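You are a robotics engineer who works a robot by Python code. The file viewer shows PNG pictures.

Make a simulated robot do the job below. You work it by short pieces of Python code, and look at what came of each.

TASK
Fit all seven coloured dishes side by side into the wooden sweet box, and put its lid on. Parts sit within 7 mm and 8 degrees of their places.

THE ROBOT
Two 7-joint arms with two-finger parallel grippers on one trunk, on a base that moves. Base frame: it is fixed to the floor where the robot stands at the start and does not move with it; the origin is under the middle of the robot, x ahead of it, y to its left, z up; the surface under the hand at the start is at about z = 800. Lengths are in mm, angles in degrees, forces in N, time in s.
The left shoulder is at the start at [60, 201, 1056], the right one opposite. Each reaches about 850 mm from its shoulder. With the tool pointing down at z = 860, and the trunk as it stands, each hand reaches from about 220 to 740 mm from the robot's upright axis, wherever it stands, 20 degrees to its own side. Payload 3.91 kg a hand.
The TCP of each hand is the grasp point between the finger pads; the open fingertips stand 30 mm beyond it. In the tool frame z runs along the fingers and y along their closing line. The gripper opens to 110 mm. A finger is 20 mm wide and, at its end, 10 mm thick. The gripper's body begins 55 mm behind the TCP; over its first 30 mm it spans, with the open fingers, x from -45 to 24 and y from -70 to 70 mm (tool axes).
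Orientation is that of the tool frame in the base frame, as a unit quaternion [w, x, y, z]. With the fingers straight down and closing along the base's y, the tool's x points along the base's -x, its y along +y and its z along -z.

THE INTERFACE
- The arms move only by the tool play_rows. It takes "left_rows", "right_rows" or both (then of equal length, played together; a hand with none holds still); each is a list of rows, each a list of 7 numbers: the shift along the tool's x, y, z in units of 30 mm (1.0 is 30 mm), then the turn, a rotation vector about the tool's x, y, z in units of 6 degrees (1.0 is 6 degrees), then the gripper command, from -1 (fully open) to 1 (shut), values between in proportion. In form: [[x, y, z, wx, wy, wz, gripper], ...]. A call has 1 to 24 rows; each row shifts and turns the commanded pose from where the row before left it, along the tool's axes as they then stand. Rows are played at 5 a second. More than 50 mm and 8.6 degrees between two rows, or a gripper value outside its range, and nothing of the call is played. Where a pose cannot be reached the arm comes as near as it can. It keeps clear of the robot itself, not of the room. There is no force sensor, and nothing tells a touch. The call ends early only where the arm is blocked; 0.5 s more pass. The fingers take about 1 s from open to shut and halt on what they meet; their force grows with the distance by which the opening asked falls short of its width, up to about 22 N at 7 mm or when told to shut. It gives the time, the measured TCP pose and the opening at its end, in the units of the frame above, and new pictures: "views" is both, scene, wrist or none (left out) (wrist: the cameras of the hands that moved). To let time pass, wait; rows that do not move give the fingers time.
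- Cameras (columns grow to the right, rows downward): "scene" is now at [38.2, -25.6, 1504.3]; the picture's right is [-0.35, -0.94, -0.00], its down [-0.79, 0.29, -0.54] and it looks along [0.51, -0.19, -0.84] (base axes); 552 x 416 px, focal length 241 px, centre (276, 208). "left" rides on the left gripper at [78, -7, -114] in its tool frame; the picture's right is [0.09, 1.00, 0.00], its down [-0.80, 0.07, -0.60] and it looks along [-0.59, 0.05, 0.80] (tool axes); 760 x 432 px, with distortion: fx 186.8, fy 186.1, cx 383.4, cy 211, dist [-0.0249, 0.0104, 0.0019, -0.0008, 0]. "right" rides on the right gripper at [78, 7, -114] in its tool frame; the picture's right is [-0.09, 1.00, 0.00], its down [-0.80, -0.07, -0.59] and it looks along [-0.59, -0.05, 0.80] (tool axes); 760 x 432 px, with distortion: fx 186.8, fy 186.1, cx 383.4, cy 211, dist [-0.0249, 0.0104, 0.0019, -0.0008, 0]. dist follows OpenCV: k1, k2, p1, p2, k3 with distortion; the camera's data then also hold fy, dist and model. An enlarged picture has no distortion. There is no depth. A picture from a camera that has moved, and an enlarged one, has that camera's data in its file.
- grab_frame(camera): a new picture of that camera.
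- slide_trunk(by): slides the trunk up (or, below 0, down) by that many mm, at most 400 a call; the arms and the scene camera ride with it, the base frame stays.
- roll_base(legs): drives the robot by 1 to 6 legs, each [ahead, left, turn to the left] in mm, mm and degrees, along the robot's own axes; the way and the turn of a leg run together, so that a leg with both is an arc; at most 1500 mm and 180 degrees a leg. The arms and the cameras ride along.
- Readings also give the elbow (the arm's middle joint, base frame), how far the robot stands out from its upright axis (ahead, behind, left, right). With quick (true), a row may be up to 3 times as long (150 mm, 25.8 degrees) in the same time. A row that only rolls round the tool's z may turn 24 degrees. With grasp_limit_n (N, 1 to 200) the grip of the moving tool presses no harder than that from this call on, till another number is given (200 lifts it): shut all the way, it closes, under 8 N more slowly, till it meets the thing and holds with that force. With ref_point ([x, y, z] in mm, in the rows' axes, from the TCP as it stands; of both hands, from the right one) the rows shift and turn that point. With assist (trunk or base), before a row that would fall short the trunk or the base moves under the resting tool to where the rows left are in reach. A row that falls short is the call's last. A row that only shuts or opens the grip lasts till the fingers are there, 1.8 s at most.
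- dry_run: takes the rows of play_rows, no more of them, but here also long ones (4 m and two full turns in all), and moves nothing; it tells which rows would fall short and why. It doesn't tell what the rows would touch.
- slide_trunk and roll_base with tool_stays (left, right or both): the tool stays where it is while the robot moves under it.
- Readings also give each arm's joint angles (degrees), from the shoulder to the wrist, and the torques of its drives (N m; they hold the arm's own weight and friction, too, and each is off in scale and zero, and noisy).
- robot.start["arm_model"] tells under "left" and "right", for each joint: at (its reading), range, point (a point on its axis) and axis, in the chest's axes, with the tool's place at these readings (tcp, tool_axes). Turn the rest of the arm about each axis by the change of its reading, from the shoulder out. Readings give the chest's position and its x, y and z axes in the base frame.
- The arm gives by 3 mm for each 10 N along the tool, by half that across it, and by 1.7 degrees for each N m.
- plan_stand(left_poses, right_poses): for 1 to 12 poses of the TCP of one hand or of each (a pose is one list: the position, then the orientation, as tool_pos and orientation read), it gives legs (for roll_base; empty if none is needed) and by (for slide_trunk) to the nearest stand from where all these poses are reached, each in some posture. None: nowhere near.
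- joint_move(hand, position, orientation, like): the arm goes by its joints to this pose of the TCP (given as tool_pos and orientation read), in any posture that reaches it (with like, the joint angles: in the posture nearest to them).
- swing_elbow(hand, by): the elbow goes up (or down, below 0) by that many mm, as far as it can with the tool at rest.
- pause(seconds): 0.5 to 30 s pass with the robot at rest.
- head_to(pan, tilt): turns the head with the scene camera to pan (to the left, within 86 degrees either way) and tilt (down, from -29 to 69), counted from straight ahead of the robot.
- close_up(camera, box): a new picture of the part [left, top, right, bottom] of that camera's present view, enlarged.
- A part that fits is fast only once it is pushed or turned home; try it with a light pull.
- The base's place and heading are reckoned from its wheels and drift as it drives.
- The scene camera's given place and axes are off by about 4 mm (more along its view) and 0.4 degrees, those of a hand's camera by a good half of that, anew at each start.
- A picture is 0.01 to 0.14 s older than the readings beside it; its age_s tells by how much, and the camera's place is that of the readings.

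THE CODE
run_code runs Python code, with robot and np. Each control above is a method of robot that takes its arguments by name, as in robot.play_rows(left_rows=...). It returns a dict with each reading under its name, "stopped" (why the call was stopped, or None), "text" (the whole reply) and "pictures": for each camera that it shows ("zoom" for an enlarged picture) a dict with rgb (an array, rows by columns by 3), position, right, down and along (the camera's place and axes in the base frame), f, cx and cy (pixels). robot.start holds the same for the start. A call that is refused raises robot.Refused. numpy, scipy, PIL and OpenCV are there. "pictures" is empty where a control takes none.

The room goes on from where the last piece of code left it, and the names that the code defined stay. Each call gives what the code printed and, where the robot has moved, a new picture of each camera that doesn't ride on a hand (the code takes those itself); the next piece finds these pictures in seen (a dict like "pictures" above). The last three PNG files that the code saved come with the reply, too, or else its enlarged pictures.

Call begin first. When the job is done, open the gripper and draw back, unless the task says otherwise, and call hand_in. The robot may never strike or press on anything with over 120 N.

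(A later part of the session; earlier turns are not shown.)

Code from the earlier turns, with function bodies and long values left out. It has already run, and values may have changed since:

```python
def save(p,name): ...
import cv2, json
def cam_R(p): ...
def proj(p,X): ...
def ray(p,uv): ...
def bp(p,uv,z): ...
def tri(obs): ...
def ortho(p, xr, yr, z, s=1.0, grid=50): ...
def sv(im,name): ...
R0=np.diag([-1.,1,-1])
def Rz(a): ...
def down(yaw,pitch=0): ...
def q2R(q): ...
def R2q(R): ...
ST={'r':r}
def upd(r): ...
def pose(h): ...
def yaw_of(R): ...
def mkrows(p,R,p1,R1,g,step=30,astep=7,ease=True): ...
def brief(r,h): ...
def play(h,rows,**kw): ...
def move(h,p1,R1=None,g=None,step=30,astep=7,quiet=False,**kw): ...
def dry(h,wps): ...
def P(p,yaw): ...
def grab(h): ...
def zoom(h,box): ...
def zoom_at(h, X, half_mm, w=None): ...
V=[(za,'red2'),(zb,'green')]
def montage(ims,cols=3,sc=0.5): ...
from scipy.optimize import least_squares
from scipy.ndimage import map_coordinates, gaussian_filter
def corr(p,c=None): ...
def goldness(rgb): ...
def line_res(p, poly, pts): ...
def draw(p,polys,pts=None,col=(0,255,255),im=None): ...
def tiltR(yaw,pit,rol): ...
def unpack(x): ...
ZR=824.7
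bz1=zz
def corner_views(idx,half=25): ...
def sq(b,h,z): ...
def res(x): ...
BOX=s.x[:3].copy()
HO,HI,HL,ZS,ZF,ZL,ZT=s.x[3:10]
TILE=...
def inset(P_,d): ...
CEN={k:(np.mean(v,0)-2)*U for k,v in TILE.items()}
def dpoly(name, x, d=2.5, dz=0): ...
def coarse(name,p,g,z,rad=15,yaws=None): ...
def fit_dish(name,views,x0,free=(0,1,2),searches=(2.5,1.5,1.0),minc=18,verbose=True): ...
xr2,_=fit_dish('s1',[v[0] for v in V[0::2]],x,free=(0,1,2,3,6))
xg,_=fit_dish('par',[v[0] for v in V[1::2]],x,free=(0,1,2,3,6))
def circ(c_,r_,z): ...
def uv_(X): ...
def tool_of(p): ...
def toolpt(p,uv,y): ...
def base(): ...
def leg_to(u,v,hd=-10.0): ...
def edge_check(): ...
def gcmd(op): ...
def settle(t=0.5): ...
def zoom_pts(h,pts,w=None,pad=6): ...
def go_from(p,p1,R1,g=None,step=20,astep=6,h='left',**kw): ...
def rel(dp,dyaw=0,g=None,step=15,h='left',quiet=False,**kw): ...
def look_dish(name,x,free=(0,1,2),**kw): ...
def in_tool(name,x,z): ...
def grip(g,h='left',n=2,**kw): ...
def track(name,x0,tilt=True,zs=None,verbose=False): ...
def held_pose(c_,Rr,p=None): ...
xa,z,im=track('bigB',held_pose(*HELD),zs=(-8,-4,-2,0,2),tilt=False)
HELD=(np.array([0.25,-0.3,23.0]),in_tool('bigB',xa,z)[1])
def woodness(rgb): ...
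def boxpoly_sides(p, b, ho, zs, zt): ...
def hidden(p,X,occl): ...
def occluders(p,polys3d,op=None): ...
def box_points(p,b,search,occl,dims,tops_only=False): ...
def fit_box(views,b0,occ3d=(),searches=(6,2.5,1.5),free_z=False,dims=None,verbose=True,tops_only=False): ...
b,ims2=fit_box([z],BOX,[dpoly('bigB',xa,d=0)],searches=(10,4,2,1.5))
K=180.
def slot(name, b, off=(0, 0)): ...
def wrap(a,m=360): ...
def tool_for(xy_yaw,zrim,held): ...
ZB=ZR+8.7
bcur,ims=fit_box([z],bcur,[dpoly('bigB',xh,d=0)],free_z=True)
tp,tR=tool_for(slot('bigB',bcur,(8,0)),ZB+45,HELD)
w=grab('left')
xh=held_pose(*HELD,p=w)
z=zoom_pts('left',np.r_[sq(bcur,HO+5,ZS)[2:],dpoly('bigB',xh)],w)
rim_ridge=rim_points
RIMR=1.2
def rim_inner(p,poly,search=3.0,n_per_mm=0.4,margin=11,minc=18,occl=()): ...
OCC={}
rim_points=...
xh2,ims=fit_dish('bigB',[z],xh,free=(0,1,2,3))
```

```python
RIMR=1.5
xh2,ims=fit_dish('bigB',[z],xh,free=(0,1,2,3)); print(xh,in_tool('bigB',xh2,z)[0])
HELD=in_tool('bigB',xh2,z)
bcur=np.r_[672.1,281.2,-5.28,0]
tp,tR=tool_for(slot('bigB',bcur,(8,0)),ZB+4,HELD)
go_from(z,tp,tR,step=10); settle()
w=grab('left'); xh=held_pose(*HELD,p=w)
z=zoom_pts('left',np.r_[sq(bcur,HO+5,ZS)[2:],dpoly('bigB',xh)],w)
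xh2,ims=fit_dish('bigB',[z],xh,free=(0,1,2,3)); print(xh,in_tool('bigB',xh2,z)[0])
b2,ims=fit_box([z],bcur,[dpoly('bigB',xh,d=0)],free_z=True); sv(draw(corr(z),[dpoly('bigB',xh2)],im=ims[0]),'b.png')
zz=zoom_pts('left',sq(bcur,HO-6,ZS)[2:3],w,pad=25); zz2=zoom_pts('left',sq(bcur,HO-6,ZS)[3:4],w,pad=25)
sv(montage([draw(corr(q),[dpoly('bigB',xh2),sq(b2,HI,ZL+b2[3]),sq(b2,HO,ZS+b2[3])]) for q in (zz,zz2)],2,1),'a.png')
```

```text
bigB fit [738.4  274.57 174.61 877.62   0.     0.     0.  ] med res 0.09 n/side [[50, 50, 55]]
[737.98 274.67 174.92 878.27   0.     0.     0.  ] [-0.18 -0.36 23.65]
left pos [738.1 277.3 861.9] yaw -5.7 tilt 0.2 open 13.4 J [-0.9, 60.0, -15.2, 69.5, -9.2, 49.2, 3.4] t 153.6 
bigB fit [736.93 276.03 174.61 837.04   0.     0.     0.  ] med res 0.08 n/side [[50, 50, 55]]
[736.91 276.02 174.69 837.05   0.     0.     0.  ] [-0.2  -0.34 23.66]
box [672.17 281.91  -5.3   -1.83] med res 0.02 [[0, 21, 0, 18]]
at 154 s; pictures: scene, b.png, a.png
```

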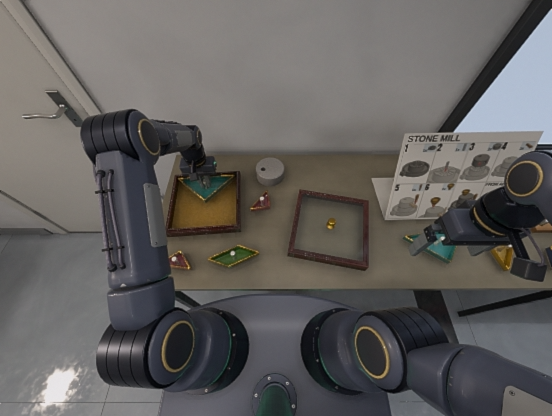

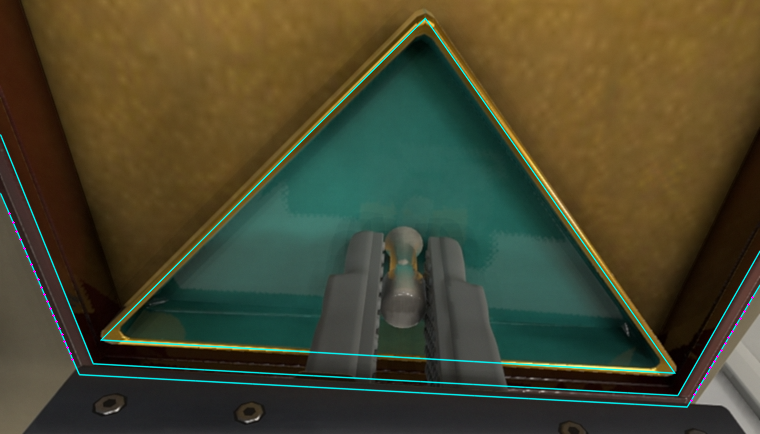

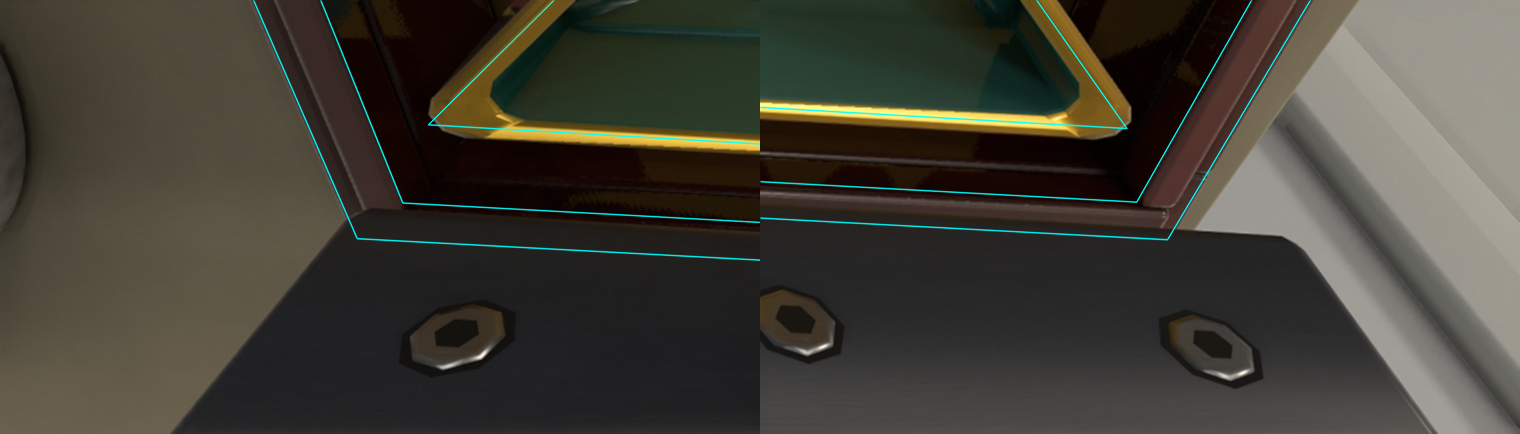

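```python
tgt=slot('bigB',b2,(-0.3,0)); print(tgt)
rel((tgt[0]-xh2[0],tgt[1]-xh2[1],-1.5),dyaw=wrap(tgt[2]-xh2[2]),step=4); settle()
def look_held(name,extra=None,free=(0,1,2,3)):
    w=grab('left'); xh=held_pose(*HELD,p=w)
    pts=dpoly(name,xh,d=-8)
    if extra is not None: pts=np.r_[pts,extra]
    z=zoom_pts('left',pts,w)
    x,ims=fit_dish(name,[z],xh,free=free); print('  in tool',in_tool(name,x,z)[0],'was',HELD[0],'tool',tool_of(z)[0])
    return x,z,ims[0],w
xh2,z,im,w=look_held('bigB',sq(bcur,HO+5,ZS)[2:])
b2,ims=fit_box([z],bcur,[dpoly('bigB',xh2,d=0)],free_z=True); print(slot('bigB',b2))
rel((0,0,-3),step=2); settle()
xh2,z,im,w=look_held('bigB',sq(bcur,HO+5,ZS)[2:])
b2,ims=fit_box([z],bcur,[dpoly('bigB',xh2,d=0)],free_z=True); print(slot('bigB',b2))
sv(im,'a.png')
```

```text
[746.28 275.04 174.7 ]
left pos [747.9 276.9 859.9] yaw -5.7 tilt 0.2 open 13.4 J [-0.4, 61.5, -15.0, 66.4, -9.0, 50.8, 3.0] t 155.6 
bigB fit [746.43 276.94 174.64 836.8    0.     0.     0.  ] med res 0.07 n/side [[50, 50, 55]]
  in tool [-0.17 -0.35 23.79] was [-0.18 -0.36 23.65] tool [746.26 277.2  860.6 ]
box [672.8  283.07  -5.28  -0.17] med res 0.04 [[0, 29, 49, 27]]
[746.62 276.25 174.72]
left pos [748.  276.7 859.6] yaw -5.7 tilt 0.1 open 13.4 J [-0.3, 61.7, -14.9, 66.2, -9.0, 50.8, 3.0] t 157.2 
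bigB fit [746.33 276.81 174.61 836.24   0.     0.     0.  ] med res 0.07 n/side [[50, 50, 55]]
  in tool [-0.11 -0.39 23.88] was [-0.18 -0.36 23.65] tool [746.26 277.11 860.12]
box [666.3  283.6   -5.25  -0.19] med res 0.02 [[0, 28, 2, 25]]
[740.12 276.81 174.75]
at 158 s; pictures: scene, a.png
```

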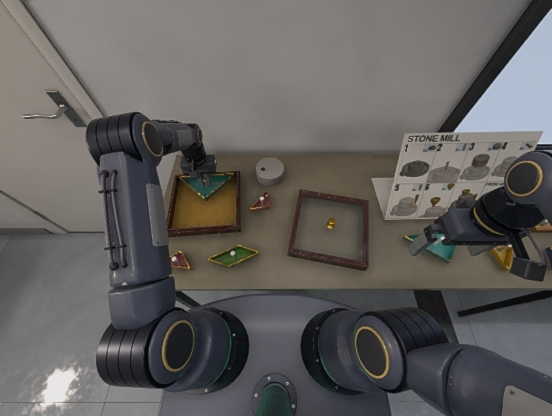

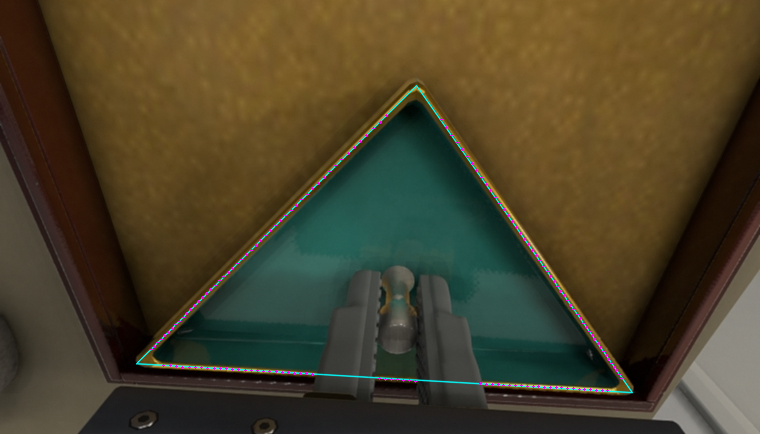

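```python
def tq(): print('   torques',ST['r']['left_joint torques'])
tq()
rel((0,0,-2),step=2); settle(); tq()
xh2,z,im,w=look_held('bigB',sq(bcur,HO+5,ZS)[2:])
```

```text
torques [-8.27, -19.74, -0.34, -2.67, -0.07, -0.38, -0.06]
left pos [748.  276.7 859.5] yaw -5.7 tilt 0.2 open 13.4 J [-0.3, 61.7, -14.9, 66.1, -9.0, 50.8, 3.0] t 158.1 
   torques [-8.17, -17.24, -0.05, -2.09, -0.08, -0.78, -0.02]
bigB fit [746.39 276.71 174.6  836.16   0.     0.     0.  ] med res 0.07 n/side [[50, 50, 55]]
  in tool [-0.16 -0.39 24.03] was [-0.18 -0.36 23.65] tool [746.25 277.02 860.19]
at 159 s; pictures: scene, 276_zoom.png
```

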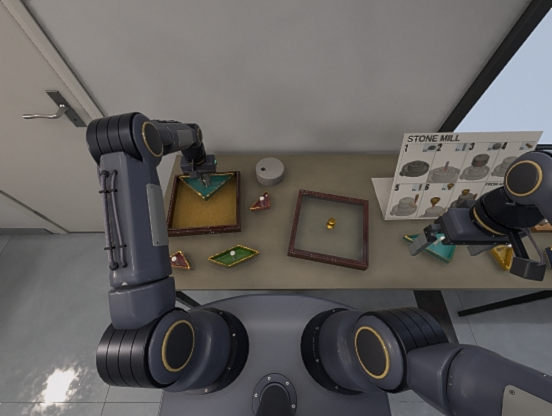

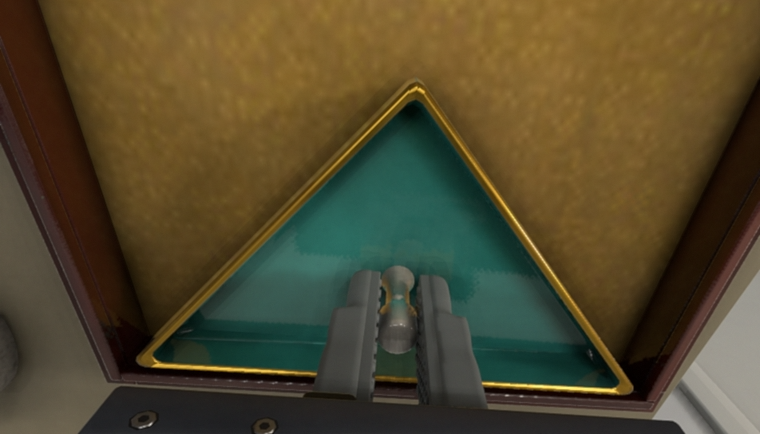

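```python
ZB=836.3
rel((0,0,4),step=2); settle(); tq()
grip(gcmd(28),n=1); settle()
rel((0,0,45),step=12)
move('left',(690,280,965),tiltR(-5.3,12,0),g=gcmd(110)); settle()
w=grab('left'); z=zoom_pts('left',sq(bcur,HO+5,ZS),w)
bcur,ims=fit_box([z],bcur,free_z=True)
def rel_slot(name,x,b):
    s_=slot(name,b); return np.r_[Rz(b[2]+K)[:2,:2].T@(x[:2]-s_[:2]),wrap(x[2]-s_[2])]
x,ims2=fit_dish('bigB',[z],np.r_[slot('bigB',bcur),ZB+bcur[3]],free=(0,1,2)); print('off',rel_slot('bigB',x,bcur))
sv(draw(corr(z),[dpoly('bigB',x)],im=ims[0]),'a.png')
```

```text
left pos [748.  276.7 859.6] yaw -5.7 tilt 0.2 open 13.4 J [-0.4, 61.6, -15.0, 66.3, -9.0, 50.7, 3.0] t 159.7 
   torques [-9.32, -22.37, -0.57, -2.88, -0.12, -0.37, -0.12]
left pos [747.7 275.9 858.8] yaw -5.4 tilt 0.2 open 28.7 J [-0.4, 61.7, -15.1, 66.4, -8.9, 50.7, 3.5] t 161.0 
left pos [748.2 275.3 905.3] yaw -5.4 tilt 0.2 open 28.7 J [-2.2, 56.9, -15.2, 66.8, -9.0, 55.3, 3.5] t 163.3 
left pos [688.7 281.5 963.5] yaw -5.3 tilt 11.8 open 110.2 J [-4.8, 49.1, -15.5, 71.3, -8.8, 70.8, 3.8] t 165.0 
box [672.38 281.72  -5.22   0.2 ] med res 0.09 [[81, 44, 0, 48]]
bigB fit [745.05 276.45 174.79 836.5    0.     0.     0.  ] med res 0.12 n/side [[50, 50, 75]]
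off [ 1.29 -1.36  0.01]
at 165 s; pictures: scene, a.png
```

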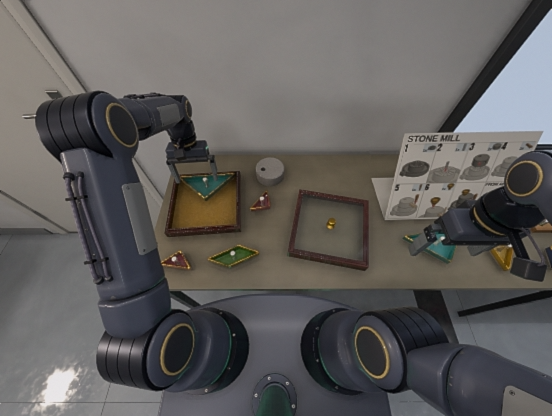

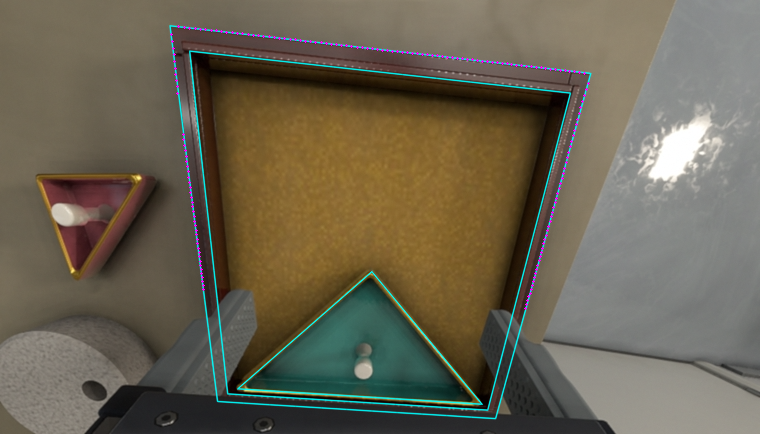

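```python
XB=x.copy()
print(dry('left',[((775,330,935),tiltR(85,10,0))]))
move('left',(720,300,960),tiltR(40,5,0),quiet=True)
move('left',(745,330,945),tiltR(84.7,10,0)); settle()
w=grab('left'); z=zoom_pts('left',np.r_[sq(bcur,HO+5,ZS)[2:],dpoly('bigB',XB)],w)
b2,ims=fit_box([z],bcur,free_z=False)
x,ims2=fit_dish('bigB',[z],np.r_[slot('bigB',b2),ZB],free=(0,1,2)); print('off',rel_slot('bigB',x,b2))
x3,_=fit_dish('bigB',[z],x,free=(0,1,2,3)); print('off',rel_slot('bigB',x3,b2))
sv(draw(corr(z),[dpoly('bigB',x)],im=ims[0]),'a.png')
zz=zoom_pts('left',[(785,270,836)],w,pad=30); sv(draw(corr(zz),[dpoly('bigB',x),sq(b2,HI,ZL),sq(b2,HO,ZS)]),'b.png')
```

```text
every row is in reach
left pos [745.3 329.8 946.2] yaw 84.6 tilt 10.1 open 110.2 J [-1.6, 52.6, -29.4, 65.6, 15.3, 62.5, 71.2] t 170.5 
box [674.6  281.27  -5.31   0.77] med res 0.13 [[67, 0, 73, 42]]
bigB fit [747.66 275.23 174.64 836.3    0.     0.     0.  ] med res 0.16 n/side [[50, 50, 75]]
off [ 0.83 -0.75 -0.05]
bigB fit [747.59 275.19 174.71 835.24   0.     0.     0.  ] med res 0.05 n/side [[50, 50, 75]]
off [ 0.89 -0.7   0.01]
at 171 s; pictures: scene, a.png, b.png
```

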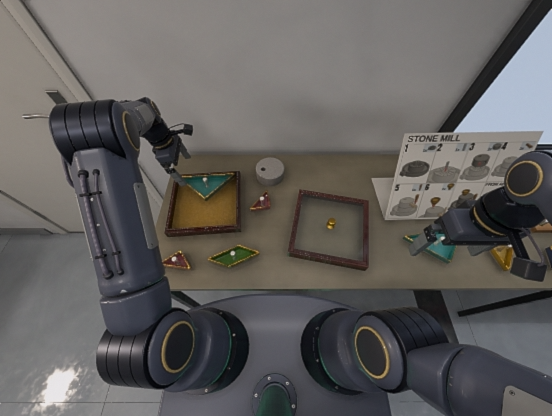

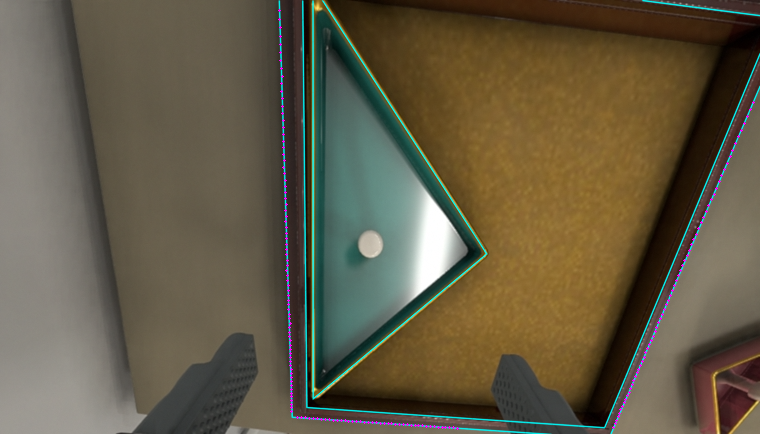

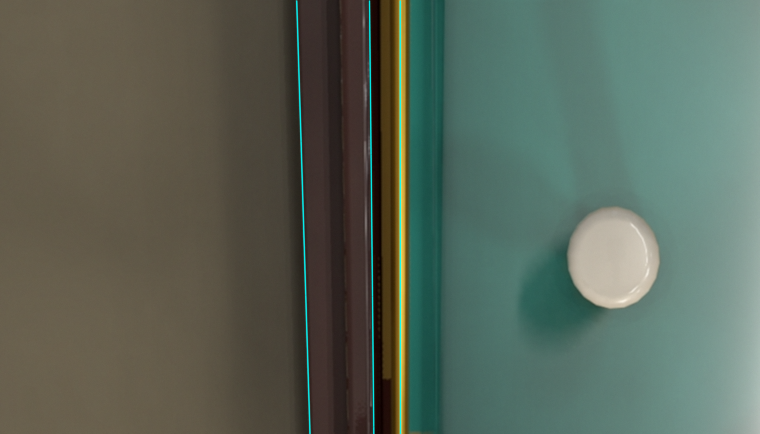

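```python
from scipy.optimize import linprog
NAMES=list(TILE); s2_=np.sqrt(.5)
# neighbour pairs: (a,b,normal from a to b)
PAIRS=[('bigB','bigA',(s2_,-s2_)),('bigA','s1',(s2_,s2_)),('bigA','sq',(s2_,s2_)),('bigB','s2',(s2_,s2_)),('bigB','par',(s2_,s2_)),
       ('s2','sq',(s2_,-s2_)),('sq','s1',(s2_,-s2_)),('s2','par',(0,1)),('par','med',(s2_,-s2_)),('sq','med',(s2_,s2_))]
print([ (a,b) for a,b,n in PAIRS])
for k in TILE: print(k,TILE[k])
```

```text
[('bigB', 'bigA'), ('bigA', 's1'), ('bigA', 'sq'), ('bigB', 's2'), ('bigB', 'par'), ('s2', 'sq'), ('sq', 's1'), ('s2', 'par'), ('par', 'med'), ('sq', 'med')]
bigA [(0, 0), (4, 0), (2, 2)]
bigB [(0, 0), (2, 2), (0, 4)]
med [(4, 4), (2, 4), (4, 2)]
sq [(2, 2), (3, 1), (4, 2), (3, 3)]
s1 [(4, 0), (4, 2), (3, 1)]
s2 [(2, 2), (3, 3), (1, 3)]
par [(0, 4), (1, 3), (3, 3), (2, 4)]
at 171 s; pictures: none, as the robot has not moved
```

```python
PAIRS[8]=('par','med',(s2_,s2_))
WALLS=[('bigA',(0,-1)),('bigB',(-1,0)),('s1',(1,0)),('med',(1,0)),('med',(0,1)),('par',(0,1))]
def plan(fixed,wt={},WG=2.2):
    idx={n:2*i for i,n in enumerate(NAMES)}; A=[];B=[]
    def w_(*ns): return max([wt.get(n,1) for n in ns if n not in fixed] or [None])
    for a,b_,n in PAIRS:
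        w=w_(a,b_)
        if w is None: continue
        row=np.zeros(15); row[idx[a]:idx[a]+2]=n; row[idx[b_]:idx[b_]+2]=-np.array(n); row[14]=w; A.append(row); B.append(2.0)
    for a,n in WALLS:
        if a in fixed: continue
        row=np.zeros(15); row[idx[a]:idx[a]+2]=n; row[14]=w_(a); A.append(row); B.append(WG)
    bounds=[]
    for n in NAMES:
        bounds+=[(fixed[n][0],)*2,(fixed[n][1],)*2] if n in fixed else [(-3,3)]*2
    cst=np.zeros(15); cst[14]=-1
    s=linprog(cst,A_ub=A,b_ub=B,bounds=bounds+[(-5,10)]); t=s.x[14]
    # among near-best plans take the one with the most even gaps
    A=np.array(A);B=np.array(B); free=[i for n in NAMES if n not in fixed for i in(idx[n],idx[n]+1)]
    from scipy.optimize import minimize
    x=s.x.copy(); x[14]=0
    def f(y):
        x[free]=y; g=(B-A@x)/A[:,14]; return np.log(np.sum(np.exp(-4*g)))+0.01*np.sum(y**2)
    y=minimize(f,s.x[free]).x; x[free]=y
    return t,{n:np.round(x[idx[n]:idx[n]+2],2) for n in NAMES}
print(plan({})); print(plan({'bigB':(1.0,-0.8)})); print(plan({'bigB':(-1.0,0)}))
print(plan({'bigB':(1.0,-0.8)},wt={'med':2})); print(plan({'bigB':(-1.0,0)},wt={'med':2}))
```

```text
(np.float64(2.093725830020305), {'bigA': array([-0.22, -0.25]), 'bigB': array([-0.25, -0.22]), 'med': array([0.07, 0.07]), 'sq': array([-0.03, -0.13]), 's1': array([ 0.09, -0.27]), 's2': array([-0.18, -0.01]), 'par': array([-0.25,  0.09])})
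(np.float64(1.8786796564403576), {'bigA': array([ 1.06, -0.47]), 'bigB': array([ 1. , -0.8]), 'med': array([0.25, 0.25]), 'sq': array([0.17, 0.37]), 's1': array([0.25, 0.38]), 's2': array([0.  , 0.27]), 'par': array([0.11, 0.23])})
(np.float64(2.212327357287892), {'bigA': array([-0.9 , -0.13]), 'bigB': array([-1.,  0.]), 'med': array([-0.04, -0.04]), 'sq': array([-0.17, -0.37]), 's1': array([-0. , -0.6]), 's2': array([-0.39, -0.2 ]), 'par': array([-0.52, -0.  ])})
(np.float64(1.1958369439657386), {'bigA': array([ 0.32, -0.77]), 'bigB': array([ 1. , -0.8]), 'med': array([-0.1, -0.1]), 'sq': array([-0.47, -0.66]), 's1': array([ 0.1 , -0.24]), 's2': array([0.16, 0.07]), 'par': array([-0.75,  0.05])})
(np.float64(1.3414213562373098), {'bigA': array([-1.63, -0.45]), 'bigB': array([-1.,  0.]), 'med': array([-0.42, -0.42]), 'sq': array([-1.05, -1.34]), 's1': array([-0.08, -0.72]), 's2': array([-0.29, -0.31]), 'par': array([-1.5, -0.2])})
at 171 s; pictures: none, as the robot has not moved
```

```python
OFF={'bigB':np.array([1.0,-0.8])}
def rob2w(x,y,z):
    b=base(); return np.r_[b[:2]+Rz(b[2])[:2,:2]@[x,y],z]
move('left',(680,290,990),down(35),g=gcmd(30),quiet=True)
move('left',rob2w(370,70,990),down(-5))
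r=upd(robot.roll_base(legs=leg_to(-235,-1010))); print(r['stopped'],base(),uv_(base()),r['chest position']); settle()
w=grab('left'); save(w,'a.png')
x,sc=coarse('bigA',corr(w),(385,-470),ZR,rad=25); print(x,sc)
```

```text
left pos [487.8 125.6 990.7] yaw -4.7 tilt 0.4 open 30.1 J [-39.1, 31.1, -15.7, 115.6, -14.5, 43.4, 41.5] t 176.3 
None [  -5.7 -465.5   -9.8] [[ -234.34 -1011.93]] [-5.3, -469.4, 1111.4]
[ 377.67 -482.     88.5   824.7 ] 20.568727
at 180 s; pictures: scene, a.png
```

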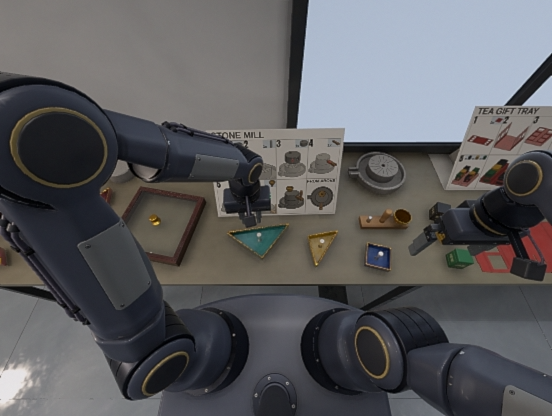

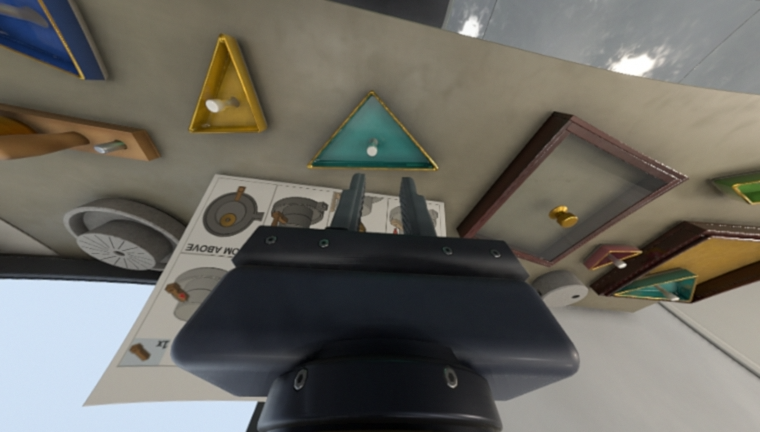

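```python
def approach(name,x,yaw,zg,op=30):
    global z
    x,z,im=look_dish(name,x)
    go_from(z,(x[0],x[1],888),down(yaw),g=gcmd(op)); settle()
    x,z,im=look_dish(name,x); print('  in tool',in_tool(name,x,z)[0])
    go_from(z,(x[0],x[1],zg),down(yaw),step=10); settle()
    x,z,im=look_dish(name,x); print('  in tool',in_tool(name,x,z)[0])
    return x,im
def take(name,x):
    global HELD,z
    grip(1.0,n=1); r=settle(1.5); print('opening',r['left_opening'])
    x,z,im=look_dish(name,x,free=(0,1,2,3)); HELD=in_tool(name,x,z); print('  in tool',HELD[0])
    for dz,st in ((4,3),(10,4)):
        rel((0,0,dz),step=st); settle()
        x,z,im=track(name,held_pose(*HELD),zs=(-10,-7,-4,-2,0,2),tilt=False)
        h2=in_tool(name,x,z)
        if abs(h2[0][2]-HELD[0][2])>2: print('SLIP'); return x,im,False
    HELD=h2
    return x,im,True
xb,im=approach('bigA',x,-1.5,849)
c_=in_tool('bigA',xb,z)[0]
if np.hypot(c_[0],c_[1])<2: xb,im2,ok=take('bigA',xb); sv(montage([im,im2],2,1),'a.png')
```

```text
bigA fit [ 378.35 -481.83   88.95  824.7     0.      0.      0.  ] med res 0.05 n/side [[75, 50, 50]]
left pos [ 379.4 -481.7  888.7] yaw -1.3 tilt 0.1 open 30.1 J [-35.8, 48.7, -16.0, 114.2, -13.5, 27.0, 45.1] t 182.7 
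bigA fit [ 378.84 -483.29   88.95  824.7     0.      0.      0.  ] med res 0.11 n/side [[54, 50, 50]]
  in tool [-0.23  0.41 63.64]
left pos [ 377.6 -481.7  851. ] yaw -1.4 tilt 0.5 open 30.1 J [-34.7, 55.4, -16.6, 113.2, -13.7, 21.6, 45.6] t 184.8 
bigA fit [ 377.33 -481.93   88.98  824.7     0.      0.      0.  ] med res 0.11 n/side [[53, 50, 50]]
  in tool [-0.34 -0.4  24.07]
left pos [ 378.1 -481.2  850.7] yaw -1.4 tilt 0.3 open 13.4 J [-34.2, 55.3, -16.3, 113.2, -13.7, 21.6, 45.3] t 186.1 
opening 13.4
bigA fit [ 378.67 -482.55   89.01  823.87    0.      0.      0.  ] med res 0.05 n/side [[56, 50, 50]]
  in tool [ 0.15 -0.39 25.23]
left pos [ 378.6 -482.3  852.5] yaw -1.4 tilt 0.3 open 13.4 J [-34.5, 54.8, -16.4, 113.3, -13.6, 22.1, 45.3] t 188.7 
bigA world [ 377.79 -483.26   89.13  827.05    0.      0.  ] tool [ 377.95 -483.03  852.49] in tool [ 0.11 -0.35 25.45] tilt in tool [0.1  0.27]
left pos [ 379.2 -482.4  863.6] yaw -1.4 tilt 0.3 open 13.4 J [-34.9, 53.0, -16.3, 113.5, -13.5, 23.7, 45.1] t 190.6 
bigA world [ 378.46 -483.1    89.05  837.53    0.      0.  ] tool [ 378.66 -482.88  862.77] in tool [ 0.18 -0.36 25.24] tilt in tool [0.05 0.3 ]
at 191 s; pictures: scene, a.png
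```

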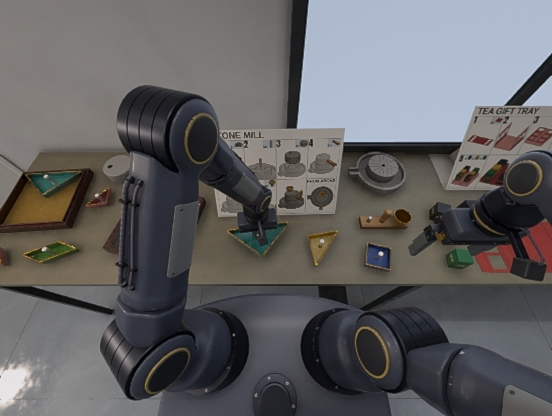

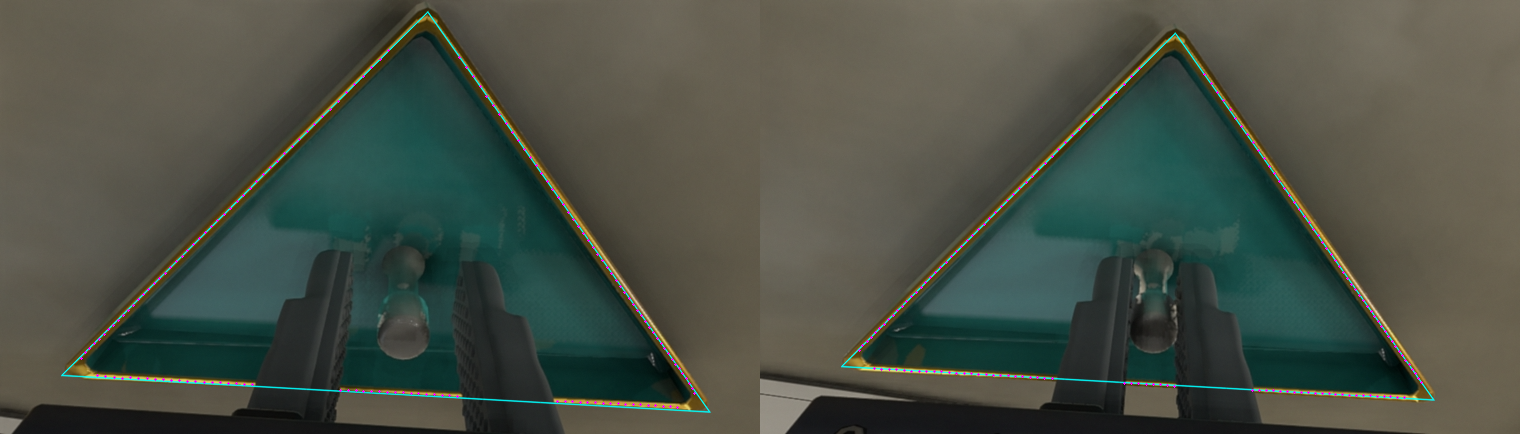

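```python
def home_base():
    r=upd(robot.roll_base(legs=leg_to(-222,-420))); print(r['stopped'],base(),uv_(base()),r['chest position']); settle()
p_,R_=pose('left')
move('left',p_+[-8,2,125],step=20)
home_base()
xh,z,im,w=look_held('bigA'); HELD=in_tool('bigA',xh,z)
tp,tR=tool_for(slot('bigA',bcur,(5,5)),ZB+100,HELD); print(tp,yaw_of(tR))
print(dry('left',[(tp,tR),(tp-[0,0,100],tR)]))
move('left',(670,320,975),tR,astep=5); settle()
w=grab('left'); xh=held_pose(*HELD,p=w)
z=zoom_pts('left',np.r_[sq(bcur,HO+5,ZS),dpoly('bigA',xh)],w)
xh,ims=fit_dish('bigA',[z],xh,free=(0,1,2,3)); print(in_tool('bigA',xh,z)[0])
b2,ims=fit_box([z],bcur,[dpoly('bigA',xh,d=0)],free_z=True,searches=(8,4,2,1.5)); sv(draw(corr(z),[dpoly('bigA',xh),dpoly('bigB',np.r_[slot('bigB',b2,OFF['bigB']),ZB])],im=ims[0]),'a.png')
```

```text
left pos [ 370.3 -479.   987.4] yaw -1.5 tilt 0.3 open 13.4 J [-41.4, 33.4, -16.6, 113.7, -12.8, 44.1, 45.1] t 193.6 
None [112.1 120.9  -9.6] [[-220.34 -413.83]] [110.7, 117.1, 1111.2]
bigA fit [487.9  107.35  89.22 962.03   0.     0.     0.  ] med res 0.07 n/side [[56, 50, 50]]
  in tool [ 0.1  -0.39 25.52] was [ 0.18 -0.36 25.24] tool [488.03 107.62 987.55]
[673.31 351.16 961.82] 84.34061223405084
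every row is in reach
left pos [670.3 319.1 975.5] yaw 84.2 tilt 0.3 open 13.4 J [-17.2, 42.0, -38.2, 87.5, 6.1, 52.5, 78.2] t 202.2 
bigA fit [669.61 320.28 174.94 948.75   0.     0.     0.  ] med res 0.12 n/side [[56, 50, 50]]
[-0.09 -0.32 25.89]
box [672.13 281.74  -5.08  -0.86] med res 0.08 [[46, 0, 62, 0]]
at 203 s; pictures: scene, a.png
```

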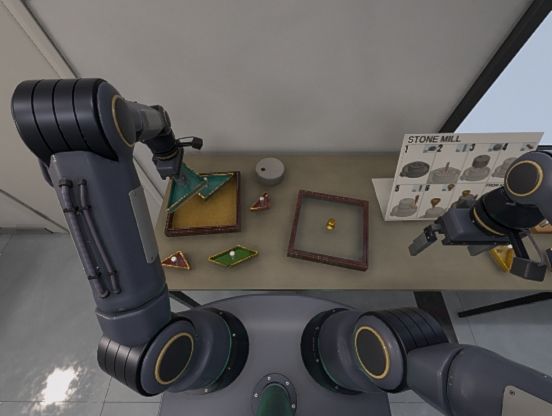

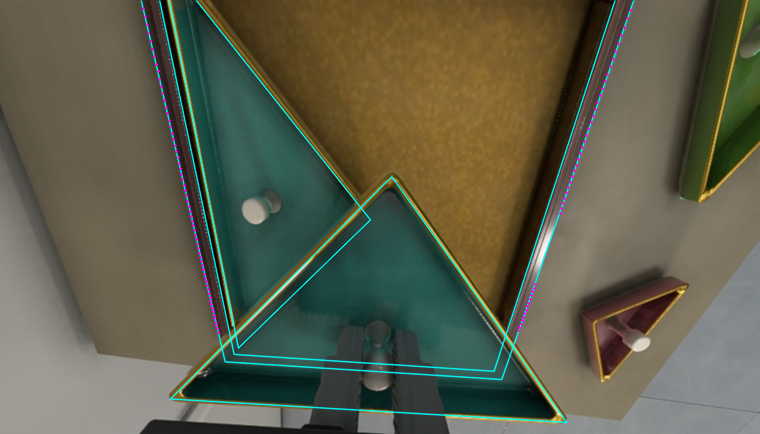

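```python
OFF={'bigB':np.array([1.0,-0.8,0.0])}
def placed_pose(n,b): 
    s_=slot(n,b,OFF[n][:2]); return np.r_[s_[:2],s_[2]+OFF[n][2],ZB+b[3]]
def knob_hull(x): return np.r_[circ(x,8,x[3]+21),circ(x,8,x[3]+5),circ(x,6,x[3]-15)]
def dish_hull(n,x): return np.r_[dpoly(n,x,d=0.5,dz=1),dpoly(n,x,d=1.5,dz=-24)]
def fit_all(view,b0,held=None,searches=(3,1.5,1.0),verbose=True,zw=0.3):
    p=view if view.get('corrected') else corr(view); x=np.r_[b0[:3],0.]
    o3=[] if held is None else [dish_hull(*held)]
    occ=occluders(p,o3)
    dm=lambda x:(HO2,ZS+x[3],ZT+x[3])
    for srch in searches:
        OCC.clear(); OCC[id(p)]=occ+[cv2.convexHull(proj(p,knob_hull(placed_pose(n,x))).astype(np.float32)) for n in OFF]
        PB=box_points(p,x,srch,occ,dm(x),tops_only=True)
        PD={n:rim_inner(p,dpoly(n,placed_pose(n,x)),search=min(srch,2.5)) for n in OFF}
        OCC.clear()
        def res(y):
            e=[]
            if PB:
                S=boxpoly_sides(p,y,*dm(y)); ii=[q[0] for q in PB]; d=ray(p,np.array([q[1] for q in PB]))
                a=np.array([S[i][0] for i in ii]); c_=np.array([S[i][1] for i in ii])
                n=np.cross(d,c_-a); n/=np.linalg.norm(n,axis=1,keepdims=True); e+=list(0.6*np.sum((a-p['position'])*n,1))
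            for n in OFF: e+=list(line_res(p,dpoly(n,placed_pose(n,y)),PD[n]))
            return np.r_[e,y[3]*zw,(y[:2]-b0[:2])*0.02]
        s=least_squares(res,x,loss='soft_l1',f_scale=0.2); x=s.x
    if verbose: print('assembly',x,'med res %.2f'%np.median(abs(s.fun)),np.bincount([q[0] for q in PB],minlength=4).tolist(),{n:np.bincount([q[0] for q in PD[n]],minlength=3).tolist() for n in OFF})
    polys=[sq(x,HO2,ZS+x[3]),sq(x,HI,ZL+x[3])]+[dpoly(n,placed_pose(n,x)) for n in OFF]
    im=draw(p,polys,PB+[q for n in OFF for q in PD[n]])
    if held is not None: im=draw(p,[dpoly(*held)],col=(255,255,255),im=im)
    return x,im
HO2=124.3
def measure(name,b0,pad=45,searches=(3,1.5,1.0),free=(0,1,2,3)):
    global z,HELD
    w=grab('left'); xh=held_pose(*HELD,p=w)
    pts=dpoly(name,xh,d=-8); pts=np.r_[pts,dpoly(name,np.r_[slot(name,b0),ZB],d=-pad*0.5),circ(slot(name,b0),pad+50,ZB)]
    z=zoom_pts('left',pts,w)
    p=corr(z); OCC.clear(); OCC[id(p)]=occluders(p,[])
    xh,_=fit_dish(name,[p],xh,free=free,searches=(2,1.2,1)); OCC.clear()
    h2=in_tool(name,xh,z); print('  in tool',h2[0],'was',HELD[0]); HELD=h2
    b,im=fit_all(z,b0,(name,xh),searches=searches)
    print('  offset from slot',rel_slot(name,xh,b),'height %.1f'%(xh[3]-ZB-b[3]))
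    return xh,b,im
def shift_to(name,xh,b,off,h,step=6):
    t=slot(name,b,np.array(off[:2])); dy=wrap(t[2]+(off[2] if len(off)>2 else 0)-xh[2])
    rel((t[0]-xh[0],t[1]-xh[1],ZB+b[3]+h-xh[3]),dyaw=dy,step=step); settle()
bcur,im=fit_all(z,b2,('bigA',xh),searches=(5,3,1.5,1))
HELD=in_tool('bigA',xh,z)
shift_to('bigA',xh,bcur,(3.5,0.5),60,step=15)
xh,bcur,im1=measure('bigA',bcur)
shift_to('bigA',xh,bcur,(3.5,0.5),32,step=10)
xh,bcur,im=measure('bigA',bcur); sv(im1,'a.png'); sv(im,'b.png')
```

```text
assembly [672.03 280.04  -5.15  -0.42] med res 0.06 [45, 0, 62, 0] {'bigB': [0, 42, 67]}
left pos [675.4 354.5 921.7] yaw 84.2 tilt 0.3 open 13.4 J [-9.2, 46.6, -35.8, 87.0, 8.2, 46.4, 72.6] t 204.7 
bigA fit [673.81 353.93 174.95 897.36   0.     0.     0.  ] med res 0.15 n/side [[43, 50, 50]]
  in tool [-0.07 -0.33 25.74] was [-0.09 -0.32 25.89]
assembly [671.67 279.58  -5.18   0.96] med res 0.10 [49, 0, 49, 1] {'bigB': [50, 14, 48]}
  offset from slot [ 4.58 -0.11  0.13] height 60.1
left pos [675.5 353.9 895. ] yaw 84.2 tilt 0.3 open 13.4 J [-7.1, 49.9, -34.4, 86.9, 9.3, 43.1, 71.9] t 206.6 
bigA fit [675.78 352.41 174.95 867.98   0.     0.     0.  ] med res 0.14 n/side [[42, 50, 50]]
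  in tool [-0.12 -0.35 25.99] was [-0.07 -0.33 25.74]
assembly [672.89 278.5   -5.15  -0.31] med res 0.12 [51, 0, 48, 0] {'bigB': [50, 13, 47]}
  offset from slot [3.76 0.27 0.1 ] height 32.0
at 207 s; pictures: scene, a.png, b.png
```

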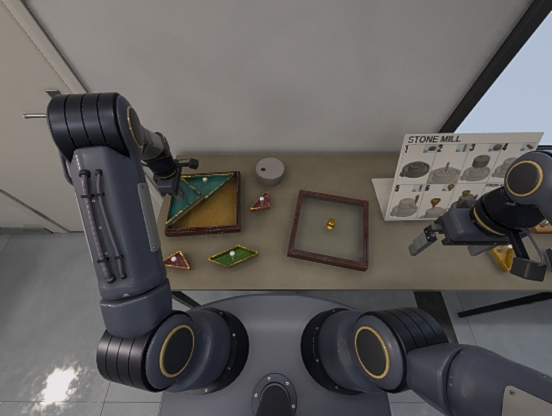

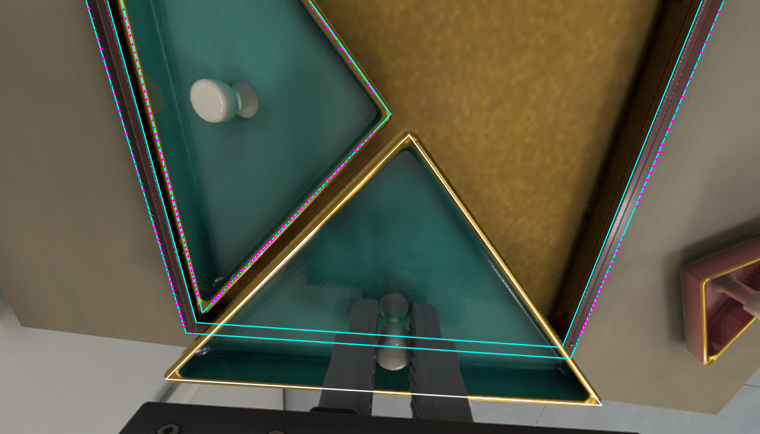

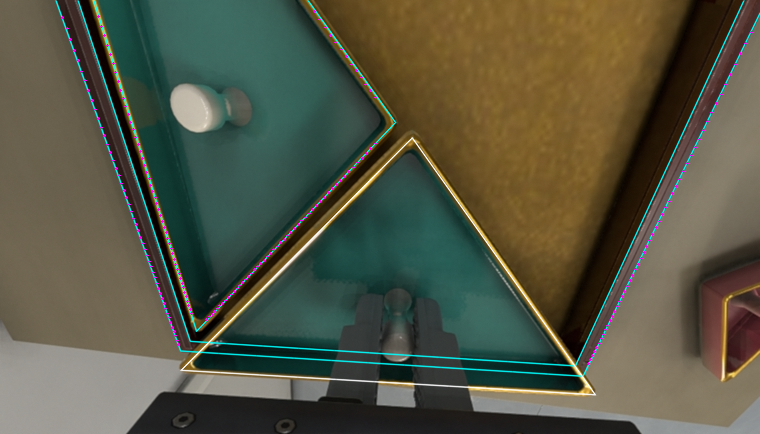

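```python
shift_to('bigA',xh,bcur,(3.5,0.5),18,step=5); tq()
xh,bcur,im1=measure('bigA',bcur)
if xh[3]-ZB-bcur[3]<20:
    shift_to('bigA',xh,bcur,(3,0.3),2.5,step=5); tq()
    xh,bcur,im=measure('bigA',bcur)
sv(im,'b.png')
```

```text
left pos [676.8 351.8 880.3] yaw 84.2 tilt 0.3 open 13.4 J [-6.2, 51.5, -33.8, 86.6, 9.8, 41.5, 71.6] t 208.6 
   torques [-8.04, -19.12, -2.3, -2.99, -0.12, -0.17, 0.0]
bigA fit [674.51 352.47 174.88 854.26   0.     0.     0.  ] med res 0.18 n/side [[41, 50, 50]]
  in tool [-0.1  -0.34 25.99] was [-0.12 -0.35 25.99]
assembly [671.25 279.36  -5.21   0.14] med res 0.13 [49, 0, 49, 0] {'bigB': [50, 14, 48]}
  offset from slot [3.39 1.04 0.09] height 17.8
left pos [676.5 353.9 865.6] yaw 83.7 tilt 0.3 open 13.4 J [-5.0, 53.3, -33.0, 86.2, 10.2, 40.1, 70.9] t 210.7 
   torques [-8.23, -19.32, -2.3, -2.8, -0.15, -0.15, -0.08]
bigA fit [675.2  353.07 174.33 838.96   0.     0.     0.  ] med res 0.14 n/side [[40, 50, 50]]
  in tool [-0.07 -0.3  25.87] was [-0.1  -0.34 25.99]
assembly [671.81 279.91  -5.23  -0.63] med res 0.14 [48, 0, 49, 48] {'bigB': [36, 14, 48]}
  offset from slot [ 3.29  0.97 -0.45] height 3.3
at 211 s; pictures: scene, b.png
```

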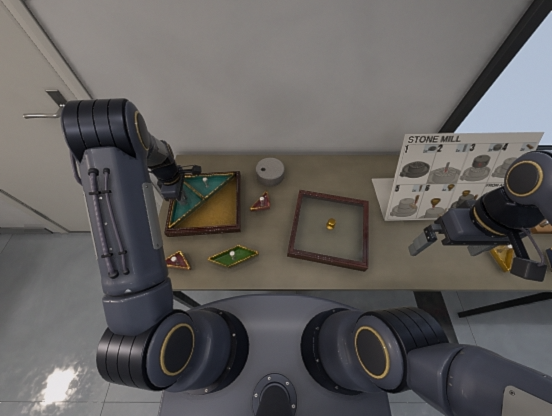

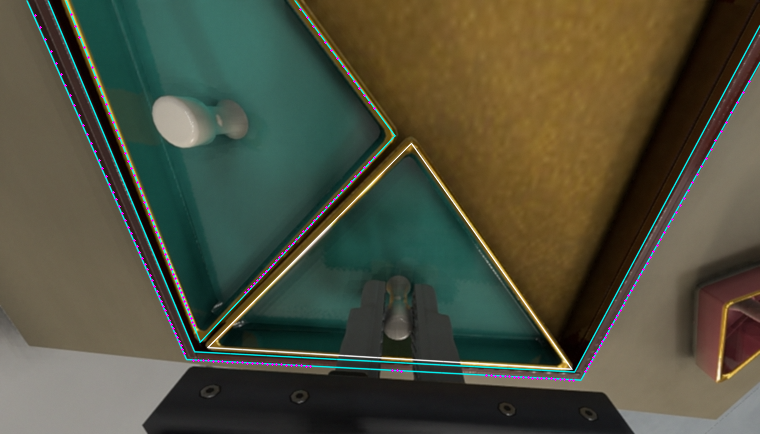

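```python
def fine(name,xh,b,off,h=1.5,n=3,tol=0.45):
    im=None
    for k in range(n):
        e=rel_slot(name,xh,b); 
        if k and np.hypot(*(e[:2]-off[:2]))<tol and abs(e[2])<0.4: break
        shift_to(name,xh,b,off,h,step=3); xh,b,im=measure(name,b)
    return xh,b,im
xh,bcur,im=fine('bigA',xh,bcur,np.array([-0.3,-1.2])); tq(); sv(im,'a.png')
```

```text
left pos [678.4 354.4 863.8] yaw 84.2 tilt 0.1 open 13.4 J [-4.6, 53.8, -33.0, 85.2, 10.4, 40.5, 71.1] t 212.3 
bigA fit [678.87 354.32 174.8  837.2    0.     0.     0.  ] med res 0.13 n/side [[40, 50, 50]]
  in tool [-0.07 -0.3  25.85] was [-0.07 -0.3  25.87]
assembly [672.32 279.86  -5.21  -0.51] med res 0.09 [48, 0, 49, 49] {'bigB': [0, 13, 48]}
  offset from slot [ 0.23 -0.61  0.01] height 1.4
left pos [681.7 355.9 862.3] yaw 84.2 tilt 0.1 open 13.4 J [-4.4, 54.0, -33.0, 84.9, 10.4, 40.7, 71.1] t 213.2 
bigA fit [679.46 355.33 174.83 837.76   0.     0.     0.  ] med res 0.12 n/side [[40, 50, 50]]
  in tool [-0.07 -0.28 25.97] was [-0.07 -0.3  25.85]
assembly [671.98 280.1   -5.17   0.53] med res 0.11 [47, 0, 49, 47] {'bigB': [0, 13, 48]}
  offset from slot [-0.67 -1.47  0.01] height 0.9
left pos [680.8 354.5 863.7] yaw 84.2 tilt 0.1 open 13.4 J [-4.5, 53.9, -33.0, 85.0, 10.4, 40.7, 71.1] t 214.2 
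bigA fit [679.94 355.16 174.82 838.33   0.     0.     0.  ] med res 0.13 n/side [[40, 50, 50]]
  in tool [-0.04 -0.3  25.76] was [-0.07 -0.28 25.97]
assembly [672.6  280.09  -5.2    0.16] med res 0.09 [48, 0, 49, 48] {'bigB': [0, 13, 48]}
  offset from slot [-0.51 -1.29  0.02] height 1.9
   torques [-8.26, -19.22, -2.48, -2.85, -0.15, -0.15, -0.08]
at 215 s; pictures: scene, a.png
```

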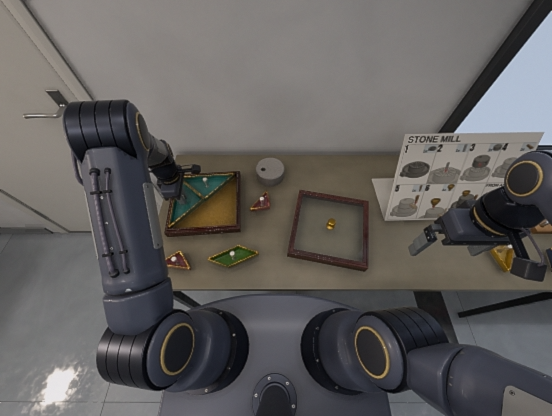

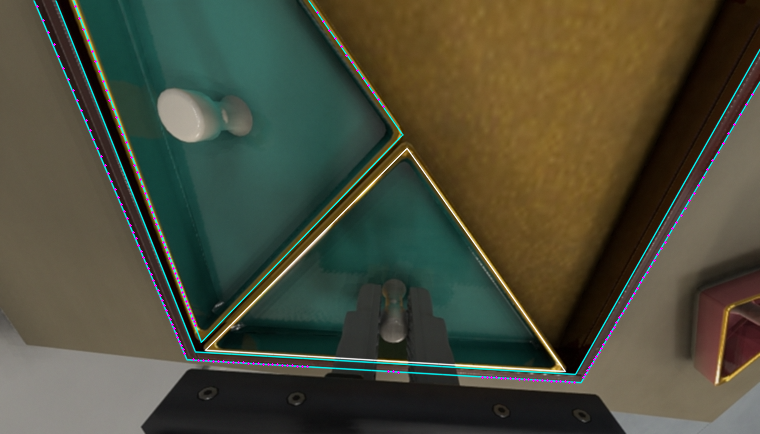

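```python
def set_down(name,xh,b,op=26):
    h=xh[3]-ZB-b[3]
    rel((0,0,-h-0.8),step=2); settle(); tq()
    xh,b,im=measure(name,b)
    return xh,b,im
def release(name,xh,b,op=26):
    OFF[name]=rel_slot(name,xh,b)
    grip(gcmd(op),n=1); settle()
    rel((0,0,50),step=12)
def survey(b,pos=(668,281,965),yaw=-5.3,pit=12,op=110):
    move('left',pos,tiltR(yaw,pit,0),g=gcmd(op)); settle()
    w=grab('left'); z=zoom_pts('left',sq(b,HO+5,ZS),w); p=corr(z)
    b,im=fit_all(z,b)
    OCC.clear(); OCC[id(p)]=occluders(p,[])+[cv2.convexHull(proj(p,knob_hull(placed_pose(n,b))).astype(np.float32)) for n in OFF]
    out={}
    for n in OFF:
        x,_=fit_dish(n,[p],placed_pose(n,b),free=(0,1,2),searches=(2,1.2,1),verbose=False); out[n]=rel_slot(n,x,b); print('  ',n,out[n],'was',OFF[n])
    OCC.clear()
    return b,out,im,z
xh,bcur,im=set_down('bigA',xh,bcur)
if abs(xh[3]-ZB-bcur[3])<1.2:
    release('bigA',xh,bcur)
    bcur,out,im,zs1=survey(bcur); sv(im,'a.png')
```

```text
left pos [680.5 354.5 861.6] yaw 84.2 tilt 0.1 open 13.4 J [-4.4, 54.1, -32.9, 85.0, 10.4, 40.5, 71.1] t 215.8 
   torques [-8.15, -19.15, -2.44, -2.89, -0.14, -0.19, -0.05]
bigA fit [679.27 354.01 174.86 835.64   0.     0.     0.  ] med res 0.11 n/side [[40, 50, 50]]
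  in tool [-0.08 -0.28 25.94] was [-0.04 -0.3  25.76]
assembly [672.45 279.04  -5.12  -0.14] med res 0.09 [47, 0, 48, 48] {'bigB': [0, 13, 47]}
  offset from slot [-0.09 -1.15 -0.01] height -0.5
left pos [680.4 354.5 861.9] yaw 84.2 tilt 0.1 open 26.5 J [-4.4, 54.1, -33.0, 85.0, 10.4, 40.6, 71.1] t 217.1 
left pos [681.3 355.5 912. ] yaw 84.2 tilt 0.1 open 26.5 J [-7.9, 48.6, -35.2, 85.3, 8.7, 46.2, 72.3] t 219.5 
left pos [666.8 280.8 965.3] yaw -5.4 tilt 12.1 open 109.9 J [-4.4, 46.1, -13.7, 77.0, -10.9, 68.4, 5.2] t 223.2 
assembly [671.13 280.66  -5.23   0.92] med res 0.17 [81, 39, 0, 41] {'bigB': [45, 45, 0], 'bigA': [42, 50, 47]}
   bigB [ 0.48 -0.43 -0.02] was [ 1.  -0.8  0. ]
   bigA [ 0.03 -1.37  0.17] was [-0.09 -1.15 -0.01]
at 224 s; pictures: scene, a.png
```

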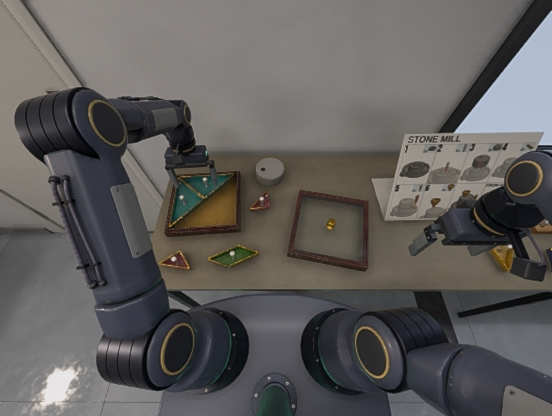

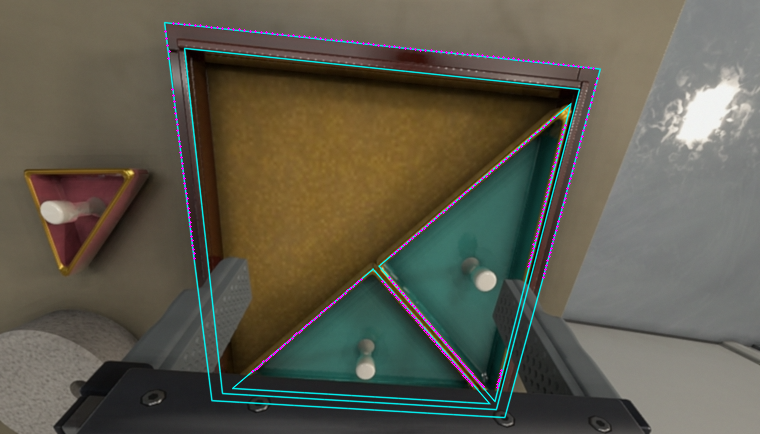

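```python
OFF['bigB']=np.array([0.7,-0.6,0.]); OFF['bigA']=np.array([0.0,-1.3,0.08])
print(dry('left',[((459,373,950),down(-18)),((459,373,858),down(-18))]))
move('left',(465,370,950),down(-18),g=gcmd(28)); settle()
w=grab('left'); x,sc=coarse('s1',corr(w),(459,373),ZR,rad=20); print(x,sc)
xs,im=approach('s1',x,x[2]-180,858.5,op=28); sv(im,'a.png')
```

```text
every row is in reach
left pos [464.8 369.8 948. ] yaw -17.9 tilt 0.1 open 27.9 J [0.4, 14.1, -20.5, 130.8, -26.9, 31.8, -5.8] t 226.4 
[457.  375.  162.  824.7] 28.208628
s1 fit [457.63 374.88 161.46 824.7    0.     0.     0.  ] med res 0.19 n/side [[30, 19, 19]]
left pos [459.  377.3 887.3] yaw -17.9 tilt 0.1 open 27.9 J [5.1, 26.2, -22.8, 132.0, -29.0, 17.0, -5.9] t 228.6 
s1 fit [457.15 376.76 161.54 824.7    0.     0.     0.  ] med res 0.04 n/side [[30, 13, 15]]
  in tool [ 0.99 -0.81 61.  ]
left pos [457.9 376.8 860.7] yaw -18.4 tilt 0.3 open 27.9 J [6.0, 32.3, -23.8, 131.6, -29.9, 11.1, -5.2] t 230.6 
s1 fit [457.28 376.11 161.48 824.7    0.     0.     0.  ] med res 0.11 n/side [[30, 13, 12]]
  in tool [ 0.34 -0.13 35.34]
at 231 s; pictures: scene, a.png
```

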